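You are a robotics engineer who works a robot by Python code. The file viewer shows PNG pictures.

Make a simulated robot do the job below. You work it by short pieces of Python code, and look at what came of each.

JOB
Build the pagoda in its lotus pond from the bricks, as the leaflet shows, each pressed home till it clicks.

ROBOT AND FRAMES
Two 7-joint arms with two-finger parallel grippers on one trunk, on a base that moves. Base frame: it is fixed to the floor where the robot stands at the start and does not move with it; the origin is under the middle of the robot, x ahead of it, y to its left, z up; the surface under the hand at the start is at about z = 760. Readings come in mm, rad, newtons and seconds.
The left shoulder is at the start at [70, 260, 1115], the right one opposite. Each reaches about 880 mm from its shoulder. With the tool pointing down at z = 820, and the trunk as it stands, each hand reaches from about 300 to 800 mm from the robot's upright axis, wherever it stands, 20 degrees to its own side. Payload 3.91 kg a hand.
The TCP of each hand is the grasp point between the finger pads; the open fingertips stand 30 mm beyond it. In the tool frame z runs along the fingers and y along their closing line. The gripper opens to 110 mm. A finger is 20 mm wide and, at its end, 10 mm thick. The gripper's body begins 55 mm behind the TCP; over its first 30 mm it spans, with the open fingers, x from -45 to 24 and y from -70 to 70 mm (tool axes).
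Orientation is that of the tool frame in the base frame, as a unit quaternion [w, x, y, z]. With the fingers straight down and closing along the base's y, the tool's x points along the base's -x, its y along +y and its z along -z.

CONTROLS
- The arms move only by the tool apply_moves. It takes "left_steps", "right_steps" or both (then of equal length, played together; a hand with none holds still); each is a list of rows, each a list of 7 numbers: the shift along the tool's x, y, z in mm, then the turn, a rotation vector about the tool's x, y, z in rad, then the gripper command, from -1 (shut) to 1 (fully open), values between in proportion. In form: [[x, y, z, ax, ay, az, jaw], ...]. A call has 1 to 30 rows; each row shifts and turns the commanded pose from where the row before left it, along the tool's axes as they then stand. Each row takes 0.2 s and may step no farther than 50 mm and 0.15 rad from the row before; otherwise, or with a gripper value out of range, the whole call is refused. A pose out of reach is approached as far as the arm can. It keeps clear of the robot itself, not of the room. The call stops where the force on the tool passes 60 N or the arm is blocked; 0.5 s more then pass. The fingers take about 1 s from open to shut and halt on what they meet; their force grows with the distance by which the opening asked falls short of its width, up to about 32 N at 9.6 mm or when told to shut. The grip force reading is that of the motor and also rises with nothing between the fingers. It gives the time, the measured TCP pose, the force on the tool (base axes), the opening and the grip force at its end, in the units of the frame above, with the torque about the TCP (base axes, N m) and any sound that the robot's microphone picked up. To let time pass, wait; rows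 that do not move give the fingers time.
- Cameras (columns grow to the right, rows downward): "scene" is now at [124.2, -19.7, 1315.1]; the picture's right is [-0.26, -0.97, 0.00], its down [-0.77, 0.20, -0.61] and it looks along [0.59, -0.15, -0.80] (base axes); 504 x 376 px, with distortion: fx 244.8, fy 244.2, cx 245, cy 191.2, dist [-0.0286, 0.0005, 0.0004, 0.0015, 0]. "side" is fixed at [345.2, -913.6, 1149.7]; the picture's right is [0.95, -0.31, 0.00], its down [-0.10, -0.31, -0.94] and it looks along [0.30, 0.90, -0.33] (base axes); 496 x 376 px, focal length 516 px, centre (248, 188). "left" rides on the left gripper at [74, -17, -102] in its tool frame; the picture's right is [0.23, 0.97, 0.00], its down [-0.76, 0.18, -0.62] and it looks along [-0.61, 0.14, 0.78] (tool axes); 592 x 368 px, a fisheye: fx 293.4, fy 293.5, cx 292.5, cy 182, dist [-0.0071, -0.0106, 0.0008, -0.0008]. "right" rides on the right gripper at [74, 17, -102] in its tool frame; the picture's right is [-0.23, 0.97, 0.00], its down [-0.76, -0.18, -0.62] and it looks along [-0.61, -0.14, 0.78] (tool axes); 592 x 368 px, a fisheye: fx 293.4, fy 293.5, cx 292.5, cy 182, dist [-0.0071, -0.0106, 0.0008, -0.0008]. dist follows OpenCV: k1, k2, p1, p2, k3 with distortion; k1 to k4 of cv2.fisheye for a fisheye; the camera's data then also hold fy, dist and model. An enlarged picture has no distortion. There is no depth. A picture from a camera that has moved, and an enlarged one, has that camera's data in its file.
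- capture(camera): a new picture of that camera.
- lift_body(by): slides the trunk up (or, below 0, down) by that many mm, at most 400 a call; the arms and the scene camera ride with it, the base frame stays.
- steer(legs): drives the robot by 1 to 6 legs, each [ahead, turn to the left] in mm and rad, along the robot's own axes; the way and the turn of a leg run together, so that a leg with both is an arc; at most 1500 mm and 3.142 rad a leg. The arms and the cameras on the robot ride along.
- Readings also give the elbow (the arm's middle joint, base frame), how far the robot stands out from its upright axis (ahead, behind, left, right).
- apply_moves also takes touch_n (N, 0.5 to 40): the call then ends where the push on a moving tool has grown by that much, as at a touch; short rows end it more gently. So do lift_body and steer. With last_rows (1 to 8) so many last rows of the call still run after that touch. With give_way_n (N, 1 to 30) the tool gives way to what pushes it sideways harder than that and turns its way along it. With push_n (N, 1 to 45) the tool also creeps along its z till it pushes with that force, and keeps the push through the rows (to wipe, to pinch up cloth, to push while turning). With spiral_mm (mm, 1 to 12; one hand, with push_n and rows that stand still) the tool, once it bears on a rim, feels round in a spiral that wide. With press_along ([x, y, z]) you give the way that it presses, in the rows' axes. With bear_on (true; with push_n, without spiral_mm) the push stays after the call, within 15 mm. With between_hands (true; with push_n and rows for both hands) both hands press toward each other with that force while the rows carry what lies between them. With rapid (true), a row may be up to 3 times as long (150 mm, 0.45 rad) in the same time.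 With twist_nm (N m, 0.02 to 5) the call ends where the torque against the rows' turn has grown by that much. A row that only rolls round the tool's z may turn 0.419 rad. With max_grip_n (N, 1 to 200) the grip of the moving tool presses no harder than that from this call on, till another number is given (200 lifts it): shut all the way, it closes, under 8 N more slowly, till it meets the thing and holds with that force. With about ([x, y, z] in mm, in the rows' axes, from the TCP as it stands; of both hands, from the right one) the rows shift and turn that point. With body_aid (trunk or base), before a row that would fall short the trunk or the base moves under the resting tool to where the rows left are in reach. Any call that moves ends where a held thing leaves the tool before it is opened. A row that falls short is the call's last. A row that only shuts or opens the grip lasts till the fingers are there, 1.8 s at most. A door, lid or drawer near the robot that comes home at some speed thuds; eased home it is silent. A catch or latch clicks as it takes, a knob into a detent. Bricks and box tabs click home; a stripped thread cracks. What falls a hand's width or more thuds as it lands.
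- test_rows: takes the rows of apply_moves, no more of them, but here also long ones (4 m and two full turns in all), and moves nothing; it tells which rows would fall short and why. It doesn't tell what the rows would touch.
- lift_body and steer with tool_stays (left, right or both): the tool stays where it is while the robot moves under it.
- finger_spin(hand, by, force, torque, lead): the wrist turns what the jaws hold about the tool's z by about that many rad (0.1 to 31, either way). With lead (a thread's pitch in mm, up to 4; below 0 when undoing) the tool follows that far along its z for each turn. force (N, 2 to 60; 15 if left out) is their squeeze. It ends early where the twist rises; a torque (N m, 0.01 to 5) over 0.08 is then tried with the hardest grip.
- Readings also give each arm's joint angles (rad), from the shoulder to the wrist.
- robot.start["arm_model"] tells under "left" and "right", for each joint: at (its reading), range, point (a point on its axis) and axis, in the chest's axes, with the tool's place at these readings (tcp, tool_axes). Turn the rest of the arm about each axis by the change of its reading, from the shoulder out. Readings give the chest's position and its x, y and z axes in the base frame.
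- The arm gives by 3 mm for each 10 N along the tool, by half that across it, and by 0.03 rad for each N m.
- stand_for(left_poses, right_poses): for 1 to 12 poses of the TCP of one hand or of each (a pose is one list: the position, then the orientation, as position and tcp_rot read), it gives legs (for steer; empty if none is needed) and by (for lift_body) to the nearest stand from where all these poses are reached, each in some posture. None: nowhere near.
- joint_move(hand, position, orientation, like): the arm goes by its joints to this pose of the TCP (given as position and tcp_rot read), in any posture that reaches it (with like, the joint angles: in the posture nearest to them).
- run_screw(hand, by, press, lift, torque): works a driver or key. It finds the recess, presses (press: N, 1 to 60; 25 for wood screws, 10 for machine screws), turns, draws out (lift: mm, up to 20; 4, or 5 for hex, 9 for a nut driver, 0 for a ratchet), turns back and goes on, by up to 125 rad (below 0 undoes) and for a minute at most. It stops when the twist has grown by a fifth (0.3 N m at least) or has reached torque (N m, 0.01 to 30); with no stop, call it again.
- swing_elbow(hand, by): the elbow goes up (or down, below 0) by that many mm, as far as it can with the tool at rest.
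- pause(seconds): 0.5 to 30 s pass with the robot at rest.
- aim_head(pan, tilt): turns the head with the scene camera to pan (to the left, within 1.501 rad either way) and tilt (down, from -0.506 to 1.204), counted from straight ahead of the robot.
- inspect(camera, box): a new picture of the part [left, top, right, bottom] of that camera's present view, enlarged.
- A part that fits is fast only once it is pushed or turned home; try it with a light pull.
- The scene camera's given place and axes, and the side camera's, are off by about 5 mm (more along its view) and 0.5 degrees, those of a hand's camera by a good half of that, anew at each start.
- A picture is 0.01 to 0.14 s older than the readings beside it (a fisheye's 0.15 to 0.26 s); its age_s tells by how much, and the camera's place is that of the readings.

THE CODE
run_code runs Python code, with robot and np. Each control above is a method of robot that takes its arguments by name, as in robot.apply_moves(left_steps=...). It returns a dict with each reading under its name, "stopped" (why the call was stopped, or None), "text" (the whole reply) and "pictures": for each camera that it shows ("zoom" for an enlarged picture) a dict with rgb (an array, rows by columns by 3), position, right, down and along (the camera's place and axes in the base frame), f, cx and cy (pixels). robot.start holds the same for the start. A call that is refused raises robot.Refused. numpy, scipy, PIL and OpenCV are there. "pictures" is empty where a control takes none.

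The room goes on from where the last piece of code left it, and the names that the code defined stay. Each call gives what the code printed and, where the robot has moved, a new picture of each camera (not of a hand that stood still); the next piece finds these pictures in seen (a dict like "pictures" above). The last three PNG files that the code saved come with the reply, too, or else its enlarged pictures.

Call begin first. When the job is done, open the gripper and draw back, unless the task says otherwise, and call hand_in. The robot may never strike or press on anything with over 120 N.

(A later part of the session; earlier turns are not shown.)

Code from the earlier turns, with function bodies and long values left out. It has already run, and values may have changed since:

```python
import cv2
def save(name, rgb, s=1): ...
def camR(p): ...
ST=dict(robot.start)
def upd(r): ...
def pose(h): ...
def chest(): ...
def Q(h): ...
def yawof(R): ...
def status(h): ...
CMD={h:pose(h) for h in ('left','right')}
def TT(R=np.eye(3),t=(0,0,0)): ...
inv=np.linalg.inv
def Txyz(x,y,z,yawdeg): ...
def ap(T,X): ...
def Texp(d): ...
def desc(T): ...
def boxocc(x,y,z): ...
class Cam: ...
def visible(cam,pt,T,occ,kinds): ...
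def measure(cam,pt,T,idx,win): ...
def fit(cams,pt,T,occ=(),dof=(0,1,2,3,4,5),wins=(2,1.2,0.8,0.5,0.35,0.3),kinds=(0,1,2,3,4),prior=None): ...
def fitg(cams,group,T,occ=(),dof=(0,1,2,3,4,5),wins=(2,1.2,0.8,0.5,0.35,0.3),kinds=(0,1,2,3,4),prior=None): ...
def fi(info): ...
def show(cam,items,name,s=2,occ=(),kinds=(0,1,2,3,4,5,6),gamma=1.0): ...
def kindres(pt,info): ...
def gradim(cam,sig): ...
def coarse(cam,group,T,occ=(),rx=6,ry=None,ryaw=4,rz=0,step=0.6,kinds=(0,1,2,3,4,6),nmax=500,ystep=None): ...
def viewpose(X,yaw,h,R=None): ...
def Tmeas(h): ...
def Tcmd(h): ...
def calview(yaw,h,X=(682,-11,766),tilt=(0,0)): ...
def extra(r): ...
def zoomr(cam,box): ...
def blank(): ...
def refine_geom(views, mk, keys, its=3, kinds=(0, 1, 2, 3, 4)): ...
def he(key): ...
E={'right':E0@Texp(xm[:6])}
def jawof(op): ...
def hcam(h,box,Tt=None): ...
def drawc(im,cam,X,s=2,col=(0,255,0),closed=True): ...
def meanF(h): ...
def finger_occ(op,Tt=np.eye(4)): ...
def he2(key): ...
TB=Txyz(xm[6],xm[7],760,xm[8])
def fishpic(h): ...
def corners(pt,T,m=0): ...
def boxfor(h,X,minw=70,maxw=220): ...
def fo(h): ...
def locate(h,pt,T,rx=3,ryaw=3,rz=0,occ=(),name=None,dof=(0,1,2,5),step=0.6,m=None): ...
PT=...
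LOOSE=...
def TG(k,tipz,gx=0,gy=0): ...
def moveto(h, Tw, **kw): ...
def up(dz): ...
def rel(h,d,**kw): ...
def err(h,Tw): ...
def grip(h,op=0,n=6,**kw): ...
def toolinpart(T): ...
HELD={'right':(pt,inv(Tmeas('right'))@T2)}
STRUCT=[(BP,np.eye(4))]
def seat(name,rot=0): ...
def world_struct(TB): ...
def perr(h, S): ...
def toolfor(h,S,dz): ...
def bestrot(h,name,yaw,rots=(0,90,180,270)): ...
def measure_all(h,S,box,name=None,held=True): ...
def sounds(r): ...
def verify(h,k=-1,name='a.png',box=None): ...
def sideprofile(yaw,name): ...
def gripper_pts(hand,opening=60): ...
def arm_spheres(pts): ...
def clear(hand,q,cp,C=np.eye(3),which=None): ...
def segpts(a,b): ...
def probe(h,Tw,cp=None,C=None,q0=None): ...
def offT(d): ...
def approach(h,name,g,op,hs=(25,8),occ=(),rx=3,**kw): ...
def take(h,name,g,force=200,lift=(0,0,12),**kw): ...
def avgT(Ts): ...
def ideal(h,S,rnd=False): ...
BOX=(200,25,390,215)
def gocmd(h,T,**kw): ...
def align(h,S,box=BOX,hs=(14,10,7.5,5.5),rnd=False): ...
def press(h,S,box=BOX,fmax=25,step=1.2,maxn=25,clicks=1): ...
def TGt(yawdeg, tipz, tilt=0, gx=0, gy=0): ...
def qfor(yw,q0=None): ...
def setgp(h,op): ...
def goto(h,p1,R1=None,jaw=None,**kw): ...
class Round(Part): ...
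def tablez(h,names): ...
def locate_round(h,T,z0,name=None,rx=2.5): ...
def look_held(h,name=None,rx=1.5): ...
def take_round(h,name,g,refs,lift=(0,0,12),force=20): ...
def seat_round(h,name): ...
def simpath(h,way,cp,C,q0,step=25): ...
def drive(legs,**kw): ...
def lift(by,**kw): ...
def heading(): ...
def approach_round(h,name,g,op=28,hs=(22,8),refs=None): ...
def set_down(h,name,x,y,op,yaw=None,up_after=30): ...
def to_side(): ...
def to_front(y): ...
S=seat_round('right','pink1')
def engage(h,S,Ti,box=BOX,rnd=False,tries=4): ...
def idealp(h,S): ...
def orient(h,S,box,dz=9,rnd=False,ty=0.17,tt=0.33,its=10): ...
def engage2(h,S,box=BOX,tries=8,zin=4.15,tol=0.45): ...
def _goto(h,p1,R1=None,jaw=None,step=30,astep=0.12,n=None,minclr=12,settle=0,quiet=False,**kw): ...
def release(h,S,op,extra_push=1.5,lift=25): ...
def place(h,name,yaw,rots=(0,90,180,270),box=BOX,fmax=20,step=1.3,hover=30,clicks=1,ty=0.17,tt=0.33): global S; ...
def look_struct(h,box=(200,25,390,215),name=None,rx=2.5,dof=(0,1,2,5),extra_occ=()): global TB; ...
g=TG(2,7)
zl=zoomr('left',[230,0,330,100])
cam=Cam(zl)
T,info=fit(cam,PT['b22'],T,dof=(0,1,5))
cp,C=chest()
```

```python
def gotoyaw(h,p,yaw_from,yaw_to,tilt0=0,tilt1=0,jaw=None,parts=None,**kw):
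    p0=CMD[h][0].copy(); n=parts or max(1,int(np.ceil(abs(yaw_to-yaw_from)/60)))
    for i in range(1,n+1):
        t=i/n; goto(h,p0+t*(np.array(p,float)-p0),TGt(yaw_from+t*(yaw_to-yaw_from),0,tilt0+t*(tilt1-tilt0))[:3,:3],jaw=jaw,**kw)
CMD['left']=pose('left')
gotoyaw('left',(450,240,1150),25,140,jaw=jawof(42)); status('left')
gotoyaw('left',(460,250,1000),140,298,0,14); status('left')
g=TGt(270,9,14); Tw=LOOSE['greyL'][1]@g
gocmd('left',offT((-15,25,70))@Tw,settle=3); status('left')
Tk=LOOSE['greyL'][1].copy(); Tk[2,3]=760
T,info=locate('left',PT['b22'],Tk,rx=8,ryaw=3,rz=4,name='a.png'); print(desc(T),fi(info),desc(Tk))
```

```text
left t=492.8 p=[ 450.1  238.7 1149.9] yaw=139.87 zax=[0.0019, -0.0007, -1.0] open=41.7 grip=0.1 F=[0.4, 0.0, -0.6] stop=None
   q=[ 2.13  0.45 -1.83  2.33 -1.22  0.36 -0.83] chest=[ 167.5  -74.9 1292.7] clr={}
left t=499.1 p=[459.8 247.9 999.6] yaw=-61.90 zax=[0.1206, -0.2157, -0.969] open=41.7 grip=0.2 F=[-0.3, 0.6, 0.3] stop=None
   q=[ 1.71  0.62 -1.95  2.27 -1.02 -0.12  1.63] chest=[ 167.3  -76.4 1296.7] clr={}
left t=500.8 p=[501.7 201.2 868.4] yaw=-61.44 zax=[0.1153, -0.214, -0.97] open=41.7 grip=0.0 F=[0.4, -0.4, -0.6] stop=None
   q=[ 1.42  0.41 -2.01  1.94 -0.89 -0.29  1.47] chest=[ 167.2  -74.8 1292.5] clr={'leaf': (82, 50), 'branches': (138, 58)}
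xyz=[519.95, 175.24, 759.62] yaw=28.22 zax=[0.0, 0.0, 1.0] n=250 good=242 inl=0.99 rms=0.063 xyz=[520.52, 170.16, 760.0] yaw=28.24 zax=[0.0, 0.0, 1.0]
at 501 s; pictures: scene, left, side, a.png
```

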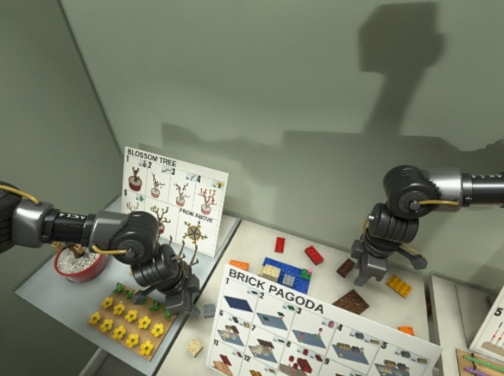

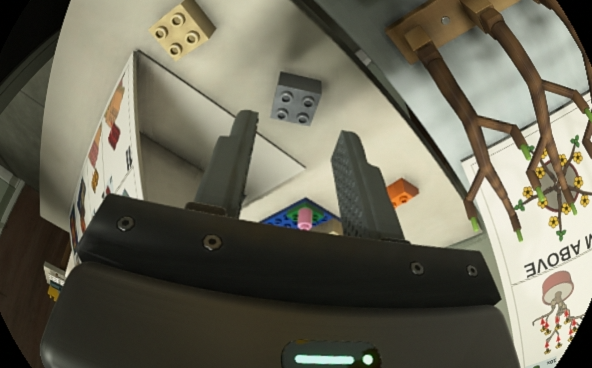

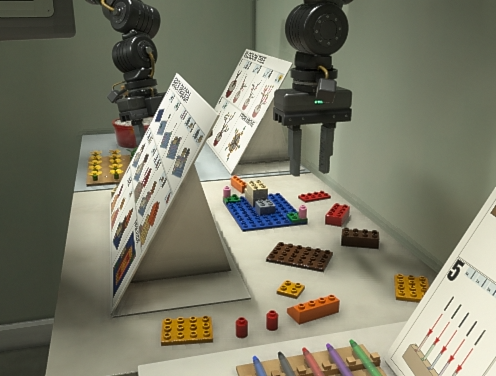

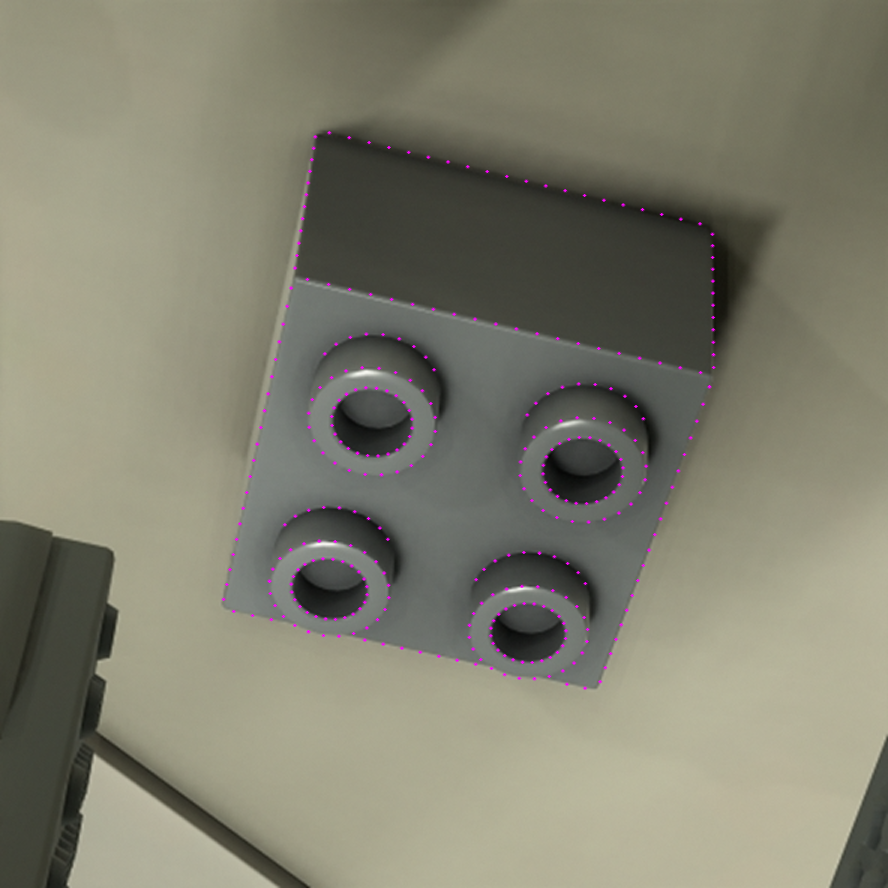

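```python
Tm=Tmeas('left'); d=Tk[:3,3]+[0,1,0]-T[:3,3]; dl=Tm[:3,:3].T@d; print(dl)
E_left0=E['left'].copy(); E['left']=TT(t=dl)@E_left0
cam=hcam('left',[215,85,375,245]); im=cv2.resize((255*(cam.rgb/255.)**0.7).astype(np.uint8),None,fx=2,fy=2,interpolation=cv2.INTER_CUBIC); op=ST['left_opening']
for Ex,col in ((E_left0,(255,0,0)),(E['left'],(0,255,0))):
    cam.T=Tm@Ex
    for sg in (-1,1):
        drawc(im,cam,ap(Tm,[(10,sg*op/2,-40),(10,sg*op/2,30),(-10,sg*op/2,30),(-10,sg*op/2,-40)]),col=col)
        drawc(im,cam,ap(Tm,[(10,sg*op/2,30),(10,sg*(op/2+10),30),(10,sg*(op/2+10),2),(10,sg*(op/2+15),2)]),closed=False,col=col)
save('a.png',im)
```

```text
[-3.83 -1.46  0.58]
at 501 s; pictures: a.png
```

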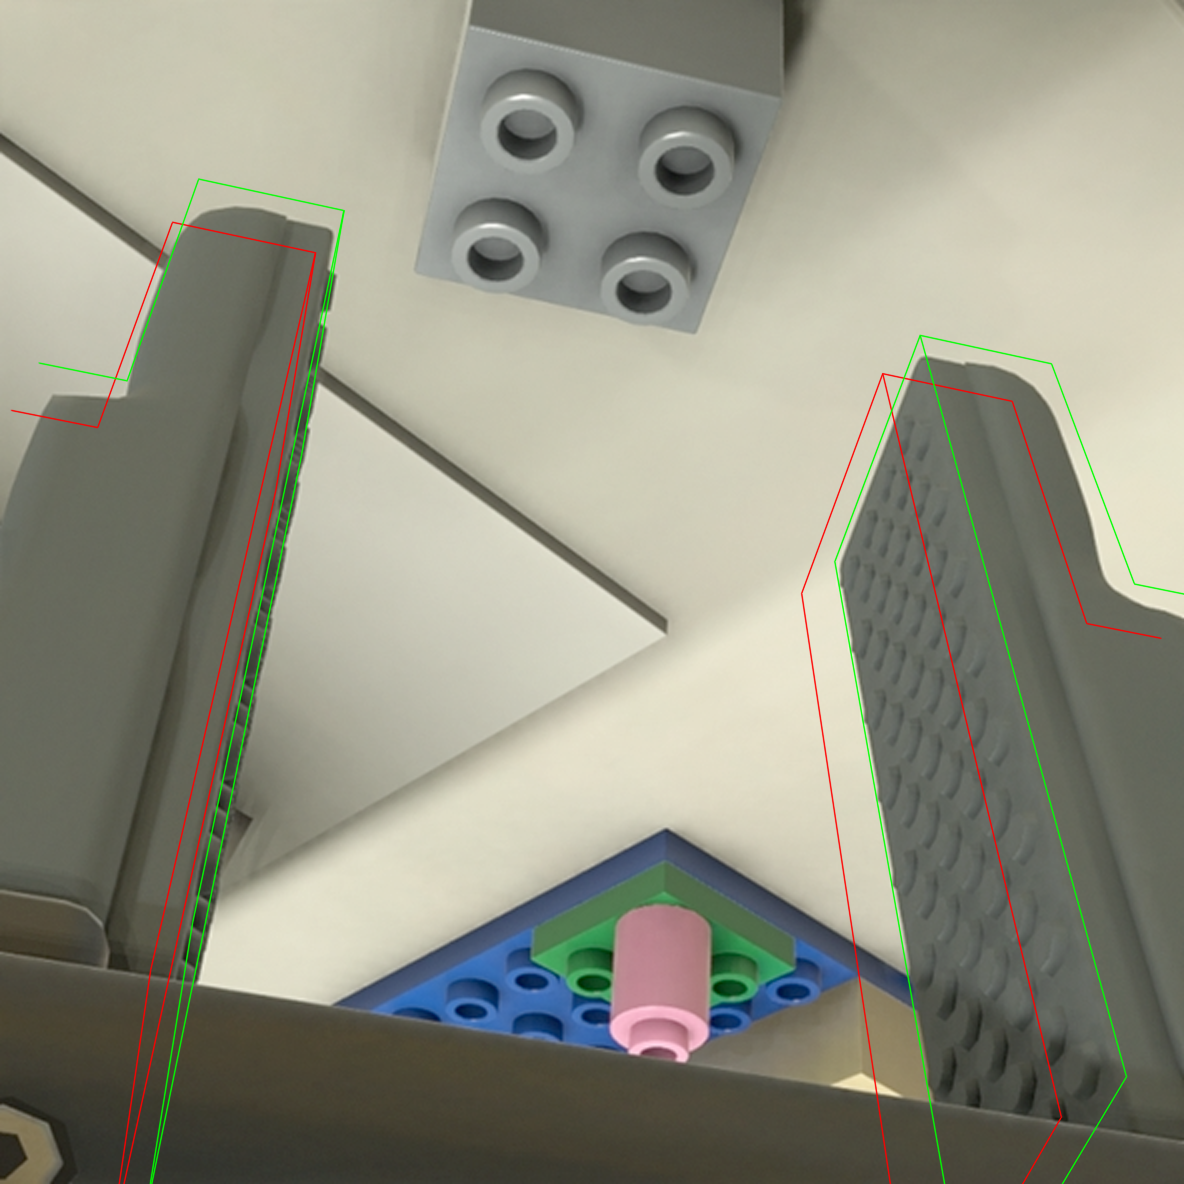

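```python
E['left']=TT(t=(-2.8,-1.4,0.5))@E_left0
T=approach('left','greyL',g,42,hs=((-6,10,36),(0,0,20),(0,0,7)),rx=4); status('left')
take('left','greyL',g,lift=(-3,6,25))
rel('left',(-15,20,60)); rel('left',(0,10,90)); status('left')
cp,C=chest(); setgp('left',42)
for xy in [(628,108),(628,160)]:
    for yw in (87,130,177):
        Tw=Txyz(*xy,760,0)@TGt(yw,9,14); q0=Q('left'); q0[6]=np.clip(q0[6]+np.radians(yw-298),-2.9,2.9); print(xy,yw,*probe('left',Tw,cp,C,q0))
```

```text
greyL xyz=[520.77, 170.3, 758.45] yaw=28.18 zax=[0.0, 0.0, 1.0] n=249 good=238 inl=0.97 rms=0.065 err [-0.79  1.57  0.25  0.15 -0.02  0.16]
greyL xyz=[520.55, 169.68, 757.69] yaw=28.14 zax=[0.0, 0.0, 1.0] n=248 good=234 inl=0.97 rms=0.069 err [ 0.29 -0.36 -0.41  0.15 -0.02  0.12]
greyL xyz=[520.6, 170.5, 757.61] yaw=28.08 zax=[0.0, 0.0, 1.0] n=246 good=230 inl=0.96 rms=0.081 err [-0.75  0.07  0.31 -0.23  0.2  -0.09]
left t=504.1 p=[517.9 176.9 802.7] yaw=-61.90 zax=[0.1176, -0.2094, -0.9707] open=41.7 grip=0.0 F=[0.1, 0.0, 0.7] stop=None
   q=[ 1.29  0.31 -2.05  1.74 -0.8  -0.32  1.37] chest=[ 166.8  -75.4 1292.5] clr={'leaf': (51, 26), 'branches': (90, 41)}
F [ 0.09 -0.21 -0.15]
before xyz=[-0.8, 7.78, 38.36] yaw=90.06 zax=[0.0054, -0.2402, -0.9707] n=247 good=227 inl=0.95 rms=0.074
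opening 30.3 grip 32.4 F [0.01 0.09 0.22] []
after xyz=[-0.45, 7.53, 38.34] yaw=89.95 zax=[0.0049, -0.2402, -0.9707] n=207 good=185 inl=0.93 rms=0.084
held xyz=[-0.51, 7.96, 38.6] yaw=89.95 zax=[0.0031, -0.2437, -0.9698] n=209 good=189 inl=0.98 rms=0.055 30.3
left t=509.5 p=[512.2 183.6 821.4] yaw=-61.90 zax=[0.1176, -0.2094, -0.9707] open=30.3 grip=32.1 F=[-0.3, -0.3, -0.1] stop=None
   q=[ 1.32  0.34 -2.03  1.8  -0.83 -0.32  1.4 ] chest=[ 167.1  -75.5 1292.5] clr={'leaf': (59, 28), 'branches': (102, 49)}
left t=511.9 p=[498.1 213.  971.4] yaw=-61.79 zax=[0.1095, -0.2113, -0.9713] open=30.3 grip=32.1 F=[0.4, 0.5, -0.9] stop=None
   q=[ 1.63  0.47 -1.93  2.12 -1.01 -0.14  1.64] chest=[ 166.1  -75.4 1294.6] clr={'leaf': (121, 69)}
(628, 108) 87 True [ 1.28 -0.39 -2.19  0.88 -1.2  -0.07 -2.25] {'leaf': (37, 82), 'stand': (82, 46)}
(628, 108) 130 False [ 1.21 -0.39 -2.31  0.7  -1.33  0.31 -1.69] {'leaf': (14, 64), 'stand': (85, 43), 'branches': (89, 57)}
(628, 108) 177 False [ 1.39 -0.39 -2.56  0.86 -0.81  0.59 -0.59] {'leaf': (49, 100)}
(628, 160) 87 True [ 1.32 -0.28 -2.21  0.99 -1.15 -0.07 -2.26] {'leaf': (34, 84), 'branches': (96, 55)}
(628, 160) 130 True [ 1.27 -0.39 -2.31  0.64 -1.21  0.26 -1.73] {'leaf': (46, 99), 'blossom': (104, 54), 'branches': (94, 53)}
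(628, 160) 177 True [ 1.27 -0.39 -2.46  0.52 -1.1   0.61 -0.96] {'leaf': (50, 100), 'blossom': (72, 29), 'branches': (78, 30)}
at 512 s; pictures: scene, left, side, a.png
```

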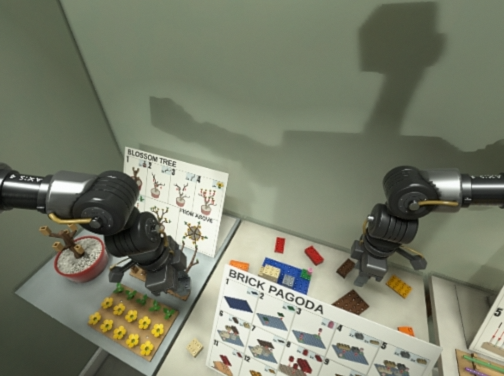

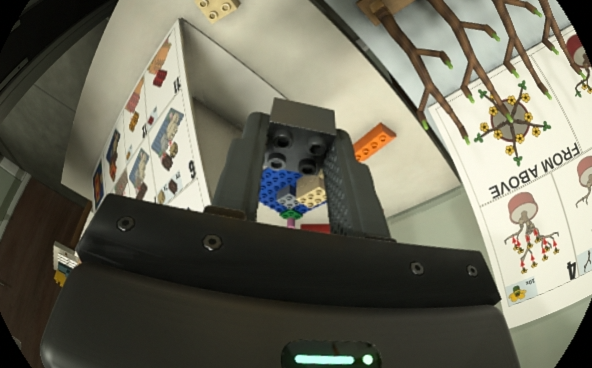

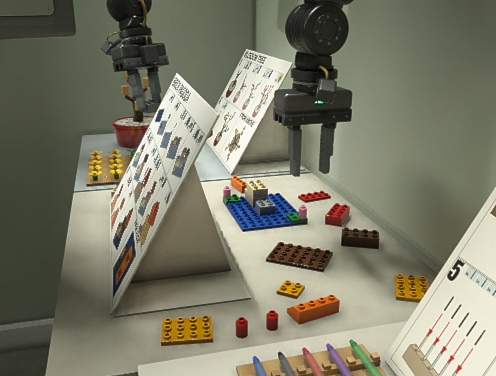

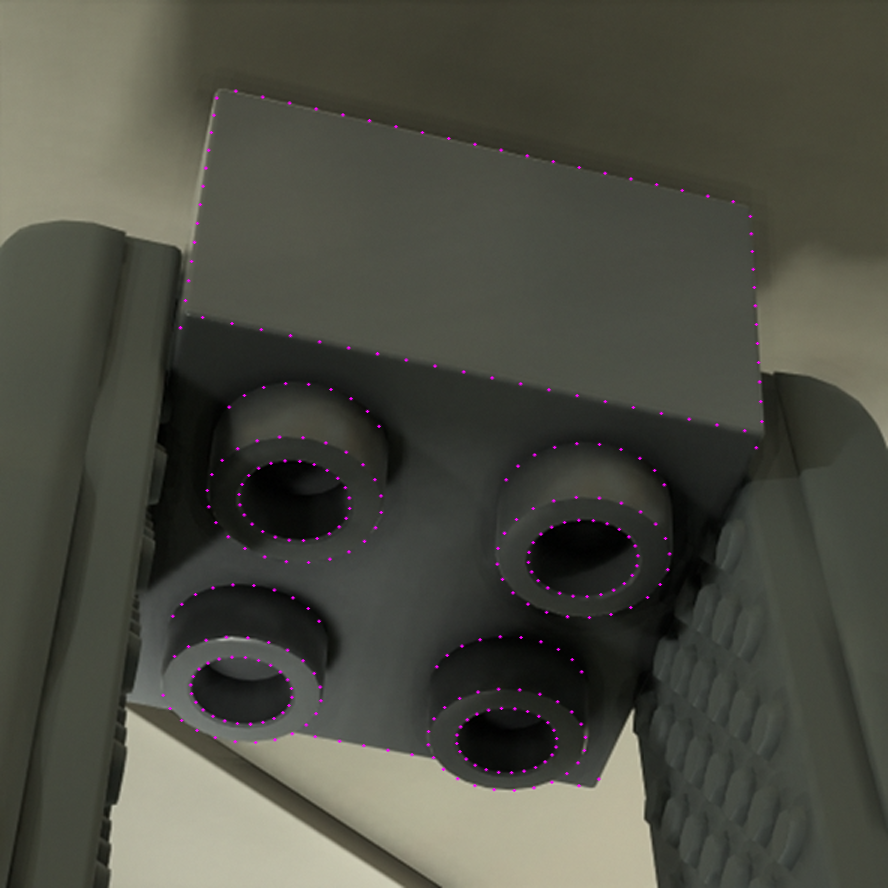

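```python
goto('right',(680,-320,940)); 
drive([[0,np.radians(10)-heading()]],tool_stays='both'); status('left'); status('right')
cp,C=chest()
S=bestrot('left','grey2',267); Tw=toolfor('left',S,0); print(desc(Tw),yawof(Tw[:3,:3])%360)
for dz in (0,40,120): print(dz,*probe('left',up(dz)@Tw,cp,C))
```

```text
drive None [165.4, -75.3, 0.175] []
left t=516.5 p=[497.1 213.1 971. ] yaw=-61.95 zax=[0.1116, -0.2152, -0.9702] open=30.3 grip=32.0 F=[0.0, 0.0, -0.7] stop=None
   q=[ 1.64  0.81 -1.99  2.37 -1.03 -0.28  1.78] chest=[ 166.7  -75.5 1295.2] clr={'leaf': (122, 68)}
right t=516.5 p=[ 680.8 -319.3  939.6] yaw=89.60 zax=[-0.0057, 0.0, -1.0] open=39.5 grip=0.1 F=[0.1, -1.1, 1.1] stop=None
   q=[ 1.56  0.81 -1.91  1.91 -1.25 -0.11  1.26] chest=[ 166.7  -75.5 1295.2] clr={}
xyz=[682.86, -17.74, 823.8] yaw=87.46 zax=[-0.0074, -0.2436, -0.9698] 267.46469308332104
0 True [ 1.34 -0.04 -2.02  1.15 -0.87  0.08  1.02] {}
40 True [ 1.41 -0.01 -1.99  1.26 -0.91  0.09  1.09] {}
120 True [ 1.57  0.02 -1.94  1.41 -0.98  0.14  1.21] {}
at 517 s; pictures: scene, right, side
```

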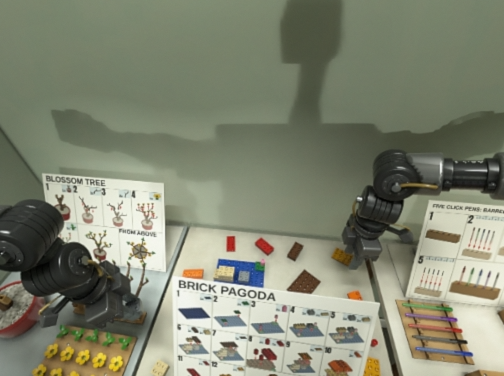

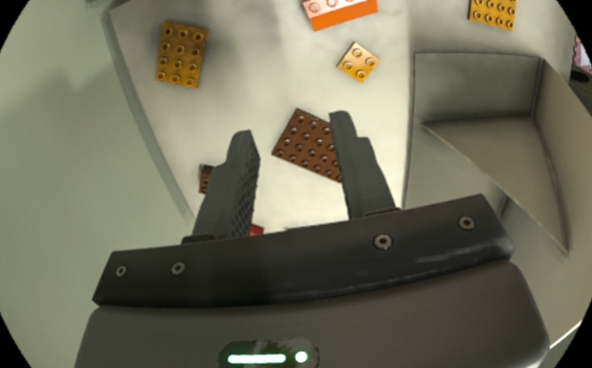

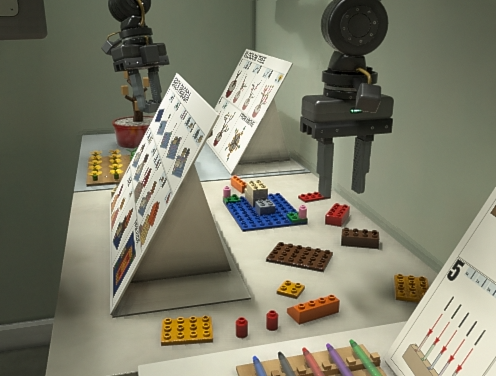

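```python
goto('left',(640,190,975)); status('left'); goto('left',(680,60,945),Tw[:3,:3]); status('left')
CL=[]
def calleft():
    cam=hcam('left',BOX); occ=fo('left'); hl=[(HELD['left'][0],Tmeas('left')@HELD['left'][1])]
    T,sc=coarse(cam,STRUCT,TB,occ+hl,rx=5,ryaw=1.2,rz=4,step=0.7)
    T,info=fitg(cam,STRUCT,T,occ+hl,dof=(0,1,2,5),wins=(0.9,0.7,0.5)); T,info=fitg(cam,STRUCT,T,occ+hl,wins=(0.7,0.5,0.4,0.3,0.3))
    print(desc(T),fi(info)); show(cam,world_struct(T)+hl,'a.png',occ=occ,s=1.7)
    CL.append(inv(Tmeas('left'))@TBk@inv(T)@cam.T)
TBk=Txyz(682.0,-10.7,760,-92.7)
gocmd('left',offT((0,30,85))@Tw,settle=3); calleft()
gocmd('left',offT((0,15,60))@Tw@Texp([0,0,0,0.02,0.02,0.05]),settle=3); calleft()
gocmd('left',up(45)@Tw,settle=3); calleft(); status('left')
for e_ in CL: print(desc(inv(E['left'])@e_))
```

```text
left t=518.1 p=[641.7 191.4 974.1] yaw=-61.95 zax=[0.1116, -0.2152, -0.9702] open=30.3 grip=31.9 F=[0.1, -0.1, 0.2] stop=None
   q=[ 1.62  0.59 -1.92  1.85 -1.01 -0.04  1.56] chest=[ 168.   -75.8 1300.6] clr={'leaf': (120, 68)}
left t=519.6 p=[681.3  60.3 944.2] yaw=-92.46 zax=[-0.0094, -0.2426, -0.9701] open=30.3 grip=31.8 F=[-0.5, 0.0, 0.0] stop=None
   q=[ 1.59  0.2  -1.97  1.52 -0.96  0.14  1.13] chest=[ 167.8  -76.  1297.3] clr={}
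xyz=[681.28, -10.56, 757.62] yaw=-92.56 zax=[0.0009, -0.0015, 1.0] n=1265 good=1202 inl=0.97 rms=0.060
xyz=[680.95, -9.38, 757.02] yaw=-92.63 zax=[-0.0014, -0.0018, 1.0] n=1143 good=1094 inl=0.99 rms=0.064
xyz=[681.69, -10.43, 758.34] yaw=-92.61 zax=[0.0002, -0.0005, 1.0] n=1069 good=1011 inl=0.99 rms=0.060
left t=522.4 p=[684.5 -16.5 870.3] yaw=-92.54 zax=[-0.0097, -0.2482, -0.9687] open=30.3 grip=32.1 F=[-0.4, -0.3, 0.0] stop=None
   q=[ 1.43 -0.01 -2.    1.26 -0.9   0.1   1.1 ] chest=[ 167.7  -76.2 1297.3] clr={}
xyz=[0.72, 1.72, -1.44] yaw=0.12 zax=[-0.0017, 0.0014, 1.0]
xyz=[1.18, 2.94, -0.93] yaw=-0.03 zax=[-0.002, 0.0015, 1.0]
xyz=[0.28, 1.43, -0.82] yaw=0.06 zax=[-0.0012, 0.0005, 1.0]
at 522 s; pictures: scene, left, side, a.png
```

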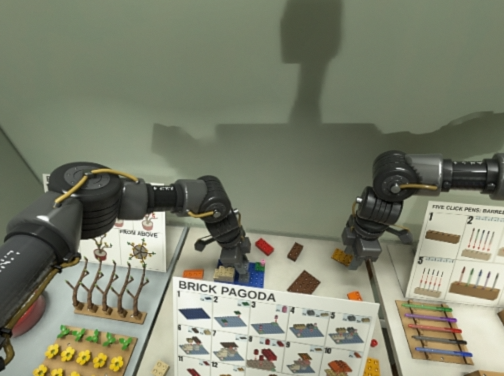

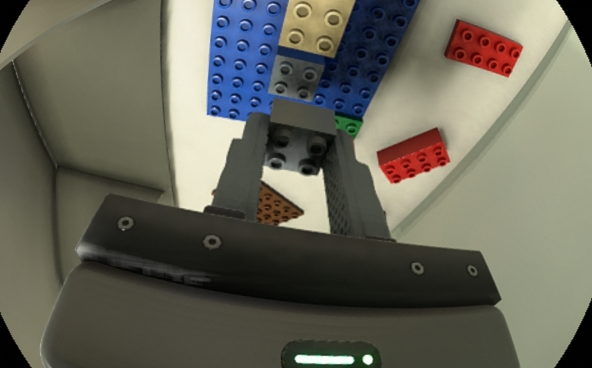

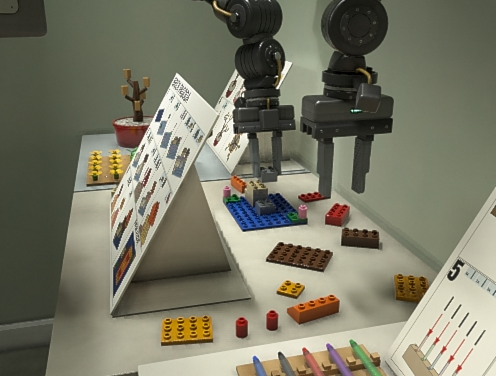

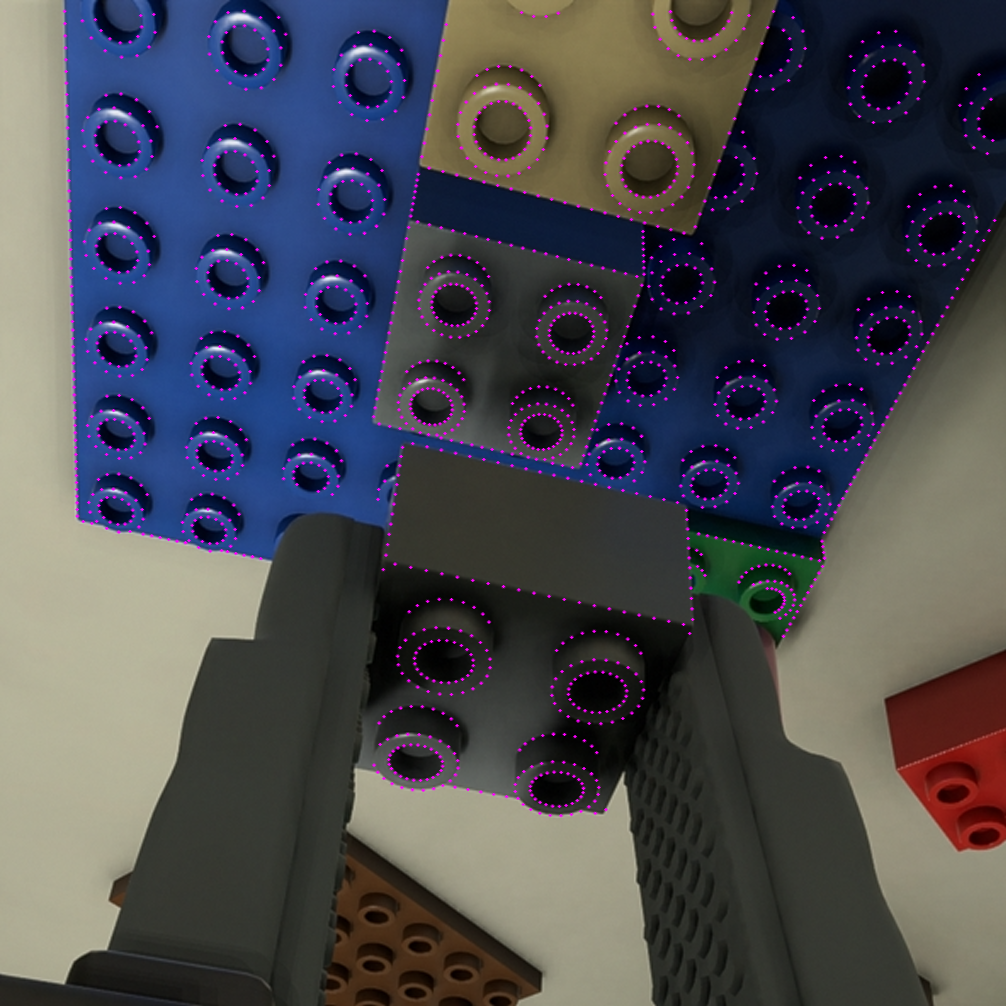

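```python
En=avgT(CL); HELD['left']=(HELD['left'][0],En@inv(E['left'])@HELD['left'][1]); E['left']=En; TB=TBk.copy()
hd=place('left','grey2',267,fmax=19,ty=0.3,hover=22)
```

```text
left t=524.1 p=[679.9 -19.  845.8] yaw=-92.52 zax=[-0.0124, -0.2454, -0.9694] open=30.3 grip=32.2 F=[-0.2, -0.6, -0.1] stop=None
   q=[ 1.38 -0.03 -2.01  1.22 -0.88  0.09  1.07] chest=[ 167.7  -76.5 1297.3] clr={}
xyz=[682.19, -12.36, 760.85] yaw=-92.66 zax=[0.0, 0.0, 1.0] n=901 good=837 inl=0.96 rms=0.078
orient [-0.3   0.17 14.25 -0.13 -0.38 -0.32] n=823 good=762 inl=0.97 rms=0.072
orient [-0.13 -0.61  9.    0.42  0.08  0.2 ] n=775 good=724 inl=0.98 rms=0.063
orient [-0.86 -0.2   8.98 -0.14  0.13  0.21] n=789 good=736 inl=0.98 rms=0.069
hover [ 0.37  0.61  7.48 -0.14  0.15  0.2 ] n=764 good=709 inl=0.97 rms=0.075 [ 0.08  0.06 -0.36]
hover [ 0.35  0.41  6.13 -0.13  0.13  0.21] n=751 good=703 inl=0.99 rms=0.072 [ 0.09  0.02 -0.14]
engage [ 0.17 -0.07  3.42 -0.1   0.07  0.2 ] [-0.52  0.61  1.53] []
0 F [-0.38  0.43  4.53] tq [-0.01, 0.02, 0.03] e [ 0.19  0.01  3.1  -0.06  0.17  0.28] Hz 37.3 []
1 F [0.95 1.03 7.36] tq [-0.03, -0.01, 0.03] e [ 0.12  0.    3.05 -0.14 -0.22  0.3 ] Hz 37.3 []
2 F [-0.78  0.86  9.28] tq [0.0, 0.04, 0.03] e [ 0.19 -0.1   2.61 -0.32  0.09  0.23] Hz 37.3 []
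3 F [-1.25  0.84 10.94] tq [-0.03, 0.08, 0.03] e [ 0.19 -0.08  2.24 -0.32  0.08  0.25] Hz 37.3 []
4 F [-1.39  0.76  9.19] tq [-0.06, 0.05, 0.04] e [ 0.19 -0.15  0.07 -0.37  0.06  0.24] Hz 37.4 []
5 F [-1.48  1.06 11.94] tq [0.01, 0.04, 0.03] e [ 0.18 -0.3  -0.22 -0.39  0.06  0.21] Hz 37.6 ['heard: click']
at 538 s; pictures: scene, left, side, a.png, b.png
```

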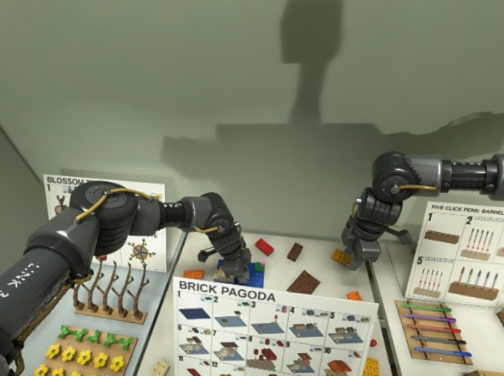

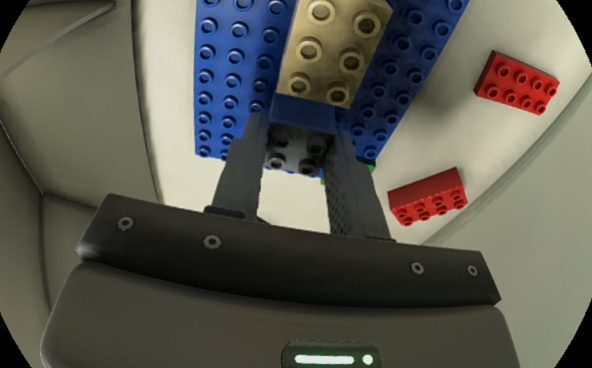

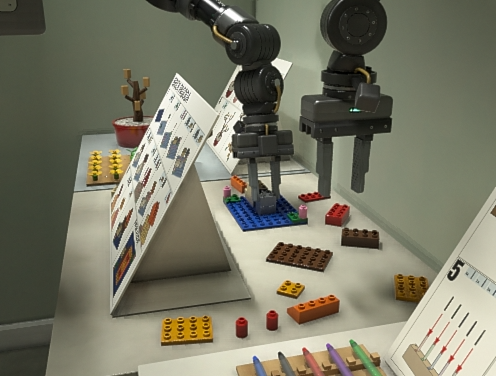

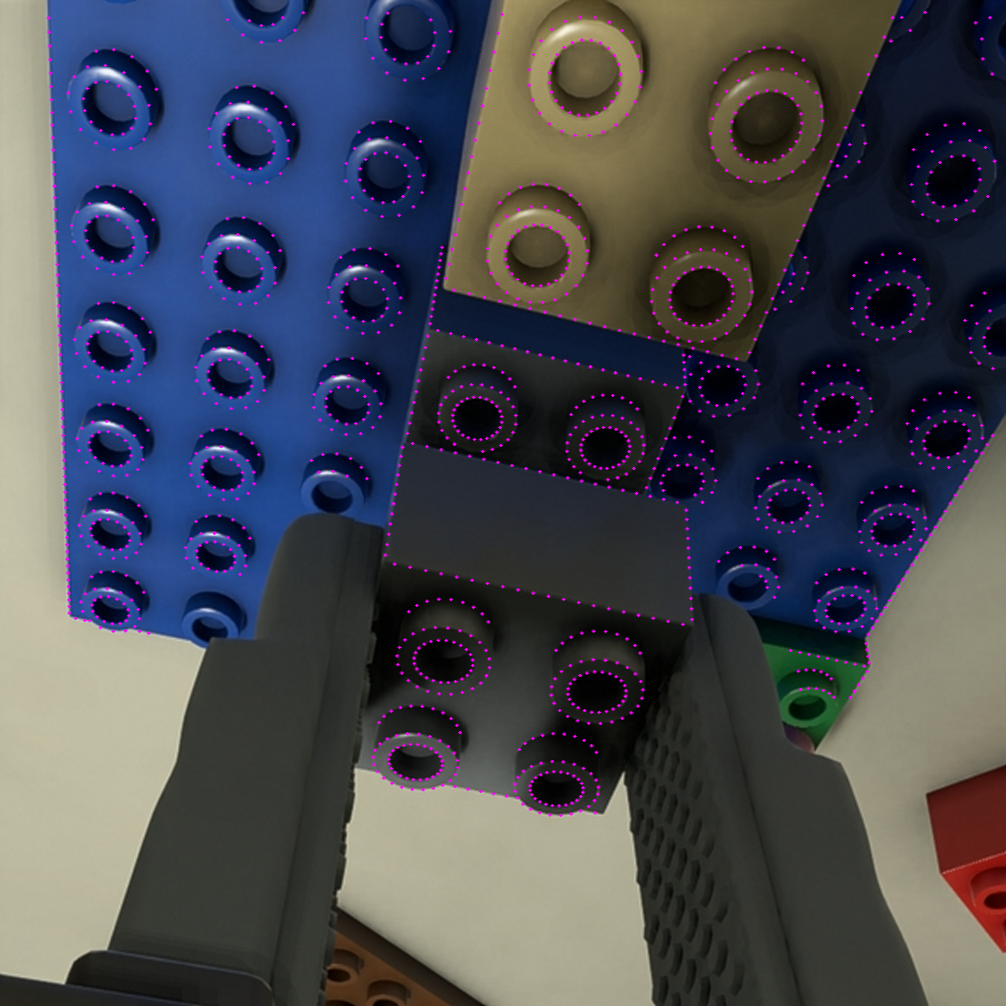

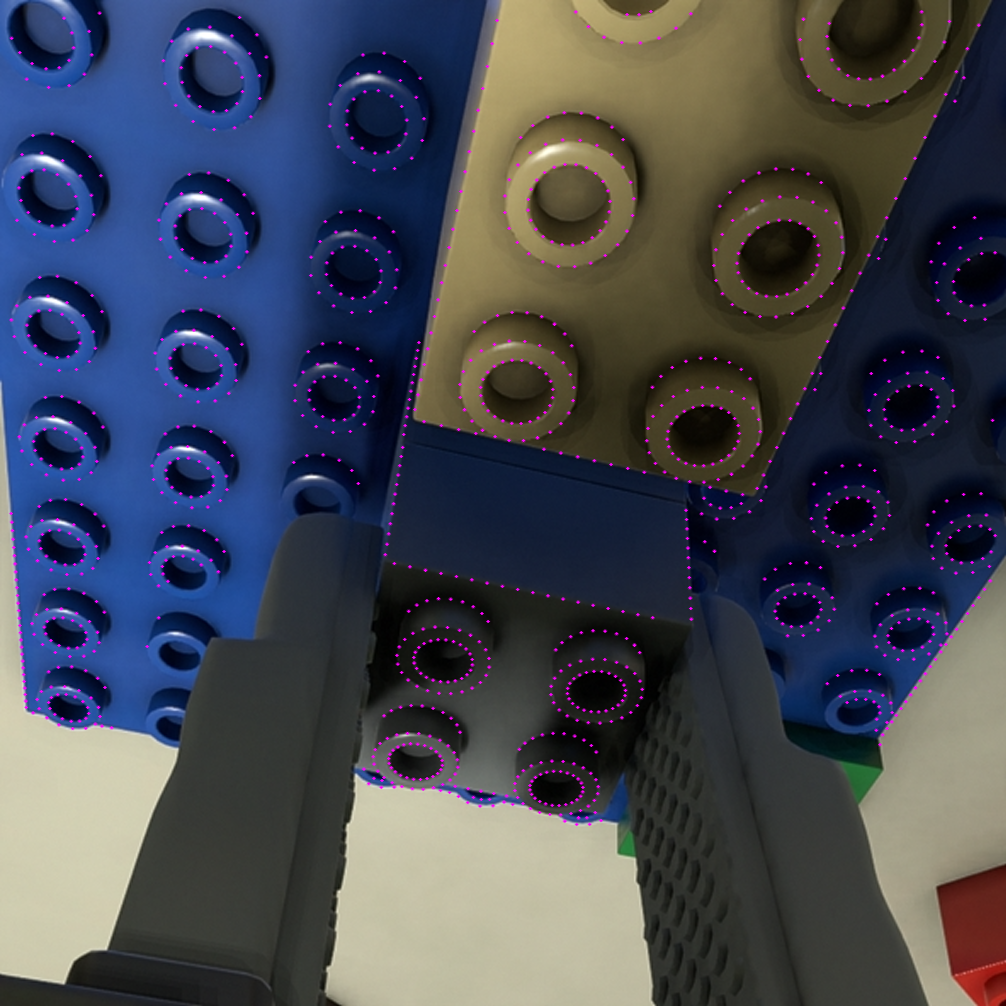

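```python
release('left',S,39,lift=30); verify('left',name='b.png'); del LOOSE['greyL']
goto('left',(680,60,945),jaw=jawof(42)); goto('left',(640,190,975)); goto('left',(520,213,971)); status('left')
g=TGt(270,9,14); Tw=LOOSE['tan22'][1]@g
goto('left',(450,215,920),Tw[:3,:3]); status('left')
gocmd('left',offT((3,15,60))@Tw,settle=2); status('left')
T,info=locate('left',PT['b22'],LOOSE['tan22'][1],rx=10,ryaw=4,name='a.png'); print(desc(T),fi(info)); LOOSE['tan22']=('b22',T)
T=approach('left','tan22',g,42,hs=((2,8,36),(0,0,20),(0,0,7)),rx=4); status('left')
```

```text
extra [-2.15  0.97 16.14] []
unload [-1.24 -0.05  5.06] []
unload [ 0.78 -0.03  2.56] []
opening 39.2 grip 0.0 F [0.27 0.1  0.9 ] []
verify: struct xyz=[682.1, -11.87, 760.75] yaw=-92.58 zax=[0.0, 0.0, 1.0] n=863 good=797 inl=0.97 rms=0.071 | part off [0.11 0.52 0.64] [0.   0.   0.13] n=249 good=233 inl=1.00 rms=0.072
left t=548.9 p=[522.  212.9 969. ] yaw=-92.54 zax=[-0.0096, -0.2454, -0.9694] open=42.2 grip=0.1 F=[0.8, -0.6, -0.6] stop=None
   q=[ 1.62  0.78 -1.96  2.2  -1.03 -0.08  1.15] chest=[ 167.7  -76.3 1301.9] clr={'leaf': (114, 68)}
left t=549.9 p=[450.8 215.5 918.3] yaw=-110.26 zax=[-0.0808, -0.2208, -0.972] open=42.2 grip=0.0 F=[0.3, -1.0, 0.3] stop=None
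   q=[ 1.48  0.8  -2.02  2.29 -1.02 -0.23  0.85] chest=[ 167.2  -76.  1302. ] clr={'leaf': (115, 69)}
left t=551.1 p=[424.  191.3 857.8] yaw=-110.18 zax=[-0.0823, -0.2222, -0.9715] open=42.2 grip=0.0 F=[0.2, 0.4, -0.4] stop=None
   q=[ 1.29  0.73 -2.04  2.23 -0.94 -0.41  0.81] chest=[ 167.5  -76.3 1301.9] clr={'leaf': (90, 43)}
xyz=[420.25, 164.53, 760.32] yaw=-20.34 zax=[0.0, 0.0, 1.0] n=249 good=242 inl=0.98 rms=0.051
tan22 xyz=[420.4, 164.55, 759.52] yaw=-20.45 zax=[0.0, 0.0, 1.0] n=249 good=240 inl=0.97 rms=0.055 err [ 0.26  1.02  0.02  0.21  0.14 -0.29]
tan22 xyz=[421.48, 164.75, 760.76] yaw=-20.40 zax=[0.0, 0.0, 1.0] n=248 good=237 inl=0.98 rms=0.067 err [ 1.04 -0.88 -0.24  0.22  0.04  0.28]
tan22 xyz=[422.09, 165.85, 759.81] yaw=-20.55 zax=[0.0, 0.0, 1.0] n=247 good=236 inl=0.97 rms=0.070 err [-0.13  0.51  0.71 -0.12 -0.47  0.21]
left t=554.2 p=[424.8 172.2 804.5] yaw=-110.64 zax=[-0.0937, -0.2241, -0.97] open=42.2 grip=0.1 F=[0.6, -0.1, 0.8] stop=None
   q=[ 1.16  0.66 -2.04  2.08 -0.87 -0.45  0.71] chest=[ 167.2  -76.3 1301.9] clr={'leaf': (58, 26)}
at 554 s; pictures: scene, left, side, b.png, a.png
```

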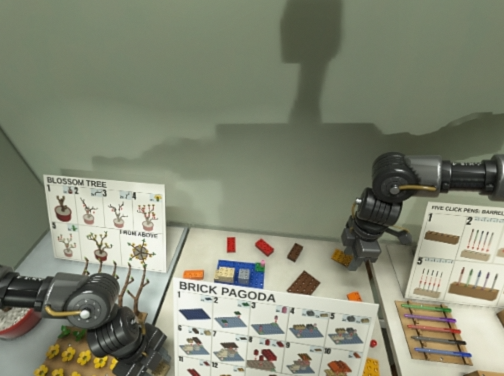

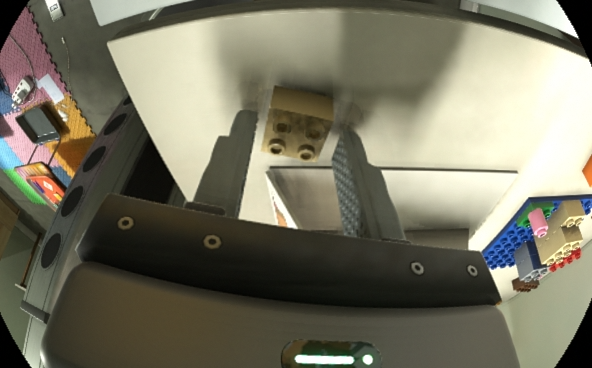

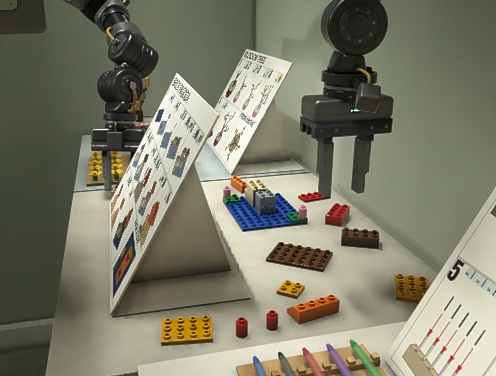

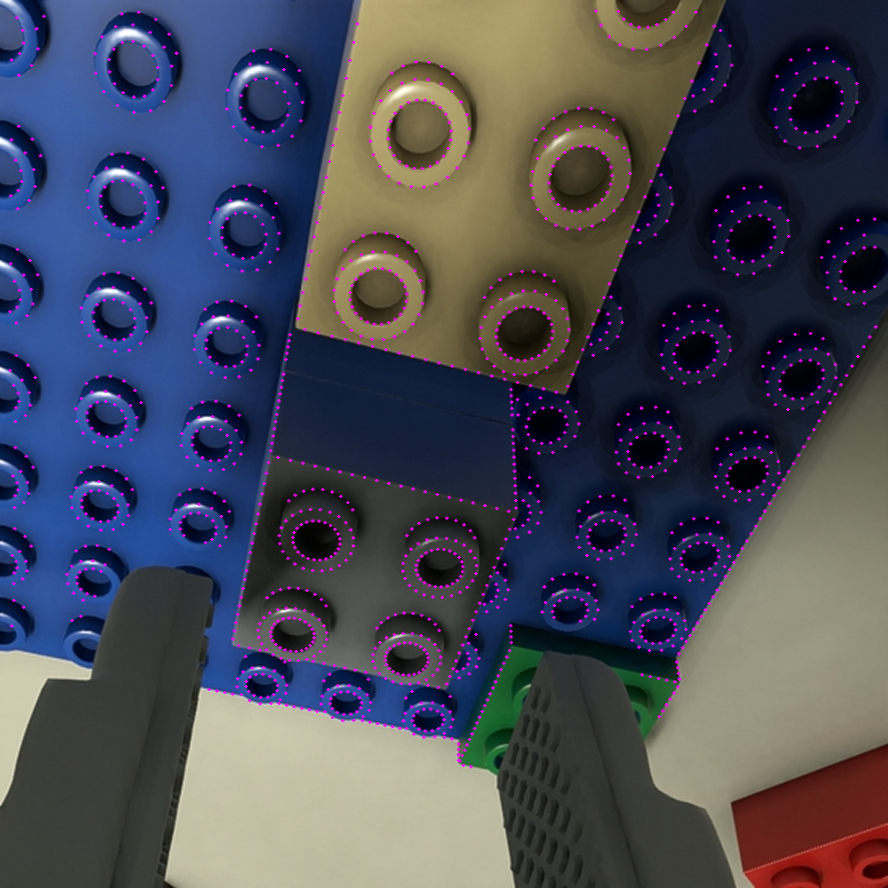

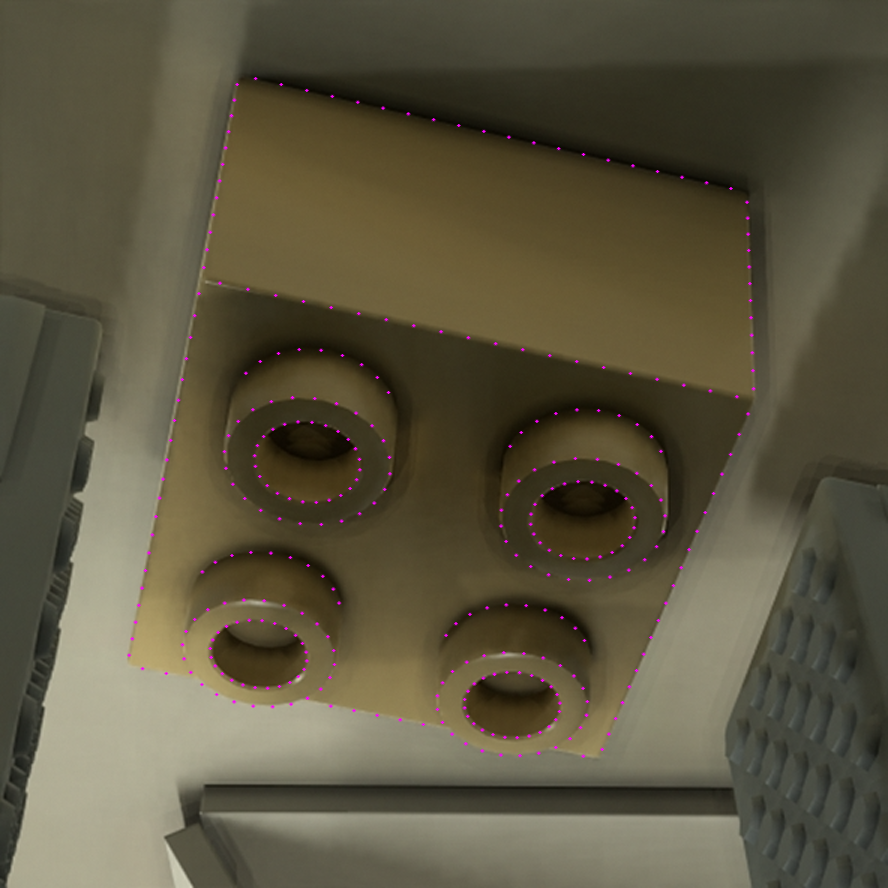

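```python
take('left','tan22',g,lift=(2,8,25))
S=bestrot('left','tan22',267); Tw=toolfor('left',S,0)
goto('left',(430,200,870)); goto('left',(450,215,920)); goto('left',(520,213,971),Tw[:3,:3]); goto('left',(640,190,975)); goto('left',(680,80,945))
hd=place('left','tan22',267,fmax=19,ty=0.3,hover=25)
```

```text
F [-0.02  0.04 -0.34]
before xyz=[0.17, 7.63, 38.72] yaw=90.22 zax=[-0.0009, -0.2385, -0.9711] n=247 good=235 inl=0.98 rms=0.067
opening 30.5 grip 32.3 F [-0.07 -0.01  0.36] []
after xyz=[-1.13, 7.85, 38.59] yaw=90.08 zax=[-0.0015, -0.2385, -0.9711] n=207 good=185 inl=0.93 rms=0.071
held xyz=[-1.16, 7.94, 38.58] yaw=90.03 zax=[0.001, -0.2427, -0.9701] n=207 good=194 inl=0.96 rms=0.059 30.5
left t=559.8 p=[426.8 180.7 823.8] yaw=-110.17 zax=[-0.084, -0.2232, -0.9711] open=30.5 grip=32.4 F=[-0.5, -1.1, 1.0] stop=None
   q=[ 1.2   0.69 -2.03  2.14 -0.9  -0.44  0.74] chest=[ 167.4  -76.3 1301.9] clr={'leaf': (70, 32)}
left t=567.8 p=[683.4  28.2 867. ] yaw=-92.53 zax=[-0.0111, -0.2468, -0.969] open=30.5 grip=32.1 F=[0.1, -0.5, 0.2] stop=None
   q=[ 1.34  0.11 -1.84  1.28 -1.02  0.01  0.95] chest=[ 167.5  -76.5 1301.9] clr={}
xyz=[681.68, -11.38, 760.4] yaw=-92.62 zax=[0.0, 0.0, 1.0] n=1131 good=1041 inl=0.96 rms=0.079
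orient [ 0.7   0.33 15.57 -0.24 -0.24  0.21] n=1196 good=1071 inl=0.93 rms=0.084
orient [-0.54  0.27  8.7   0.1  -0.33 -0.21] n=1197 good=1111 inl=0.97 rms=0.072
hover [-0.03  0.34  7.06  0.13 -0.41 -0.14] n=1200 good=1124 inl=0.97 rms=0.073 [ 0.11 -0.04  0.04]
hover [ 0.01  0.16  5.87  0.13 -0.42 -0.15] n=1196 good=1116 inl=0.97 rms=0.072 [-0.31  0.14 -0.26]
engage [ 0.11 -0.11  3.21  0.14 -0.42  0.02] [-0.16  0.17  1.62] []
0 F [-0.94  0.44  3.04] tq [-0.04, 0.04, 0.02] e [ 0.11 -0.11  3.13  0.16 -0.41  0.04] Hz 39.5 []
1 F [-1.04  0.66  7.09] tq [0.01, 0.01, 0.02] e [ 0.14 -0.12  2.8   0.16 -0.43  0.03] Hz 39.5 []
2 F [-0.78  1.26  8.78] tq [-0.02, 0.04, 0.04] e [ 0.16 -0.13  2.49  0.16 -0.42  0.02] Hz 39.5 []
3 F [-1.18  1.18  7.34] tq [0.0, 0.03, 0.02] e [ 0.16 -0.17  0.61  0.16 -0.42  0.03] Hz 39.5 []
4 F [-0.84  1.25  8.48] tq [-0.03, 0.03, 0.04] e [ 0.16 -0.15  0.15  0.17 -0.42  0.02] Hz 39.5 []
5 F [-1.14  1.57 10.94] tq [-0.02, 0.08, 0.01] e [ 0.11 -0.01 -0.07  0.26 -0.41  0.01] Hz 39.4 ['heard: click']
at 580 s; pictures: scene, left, side, a.png, b.png
```

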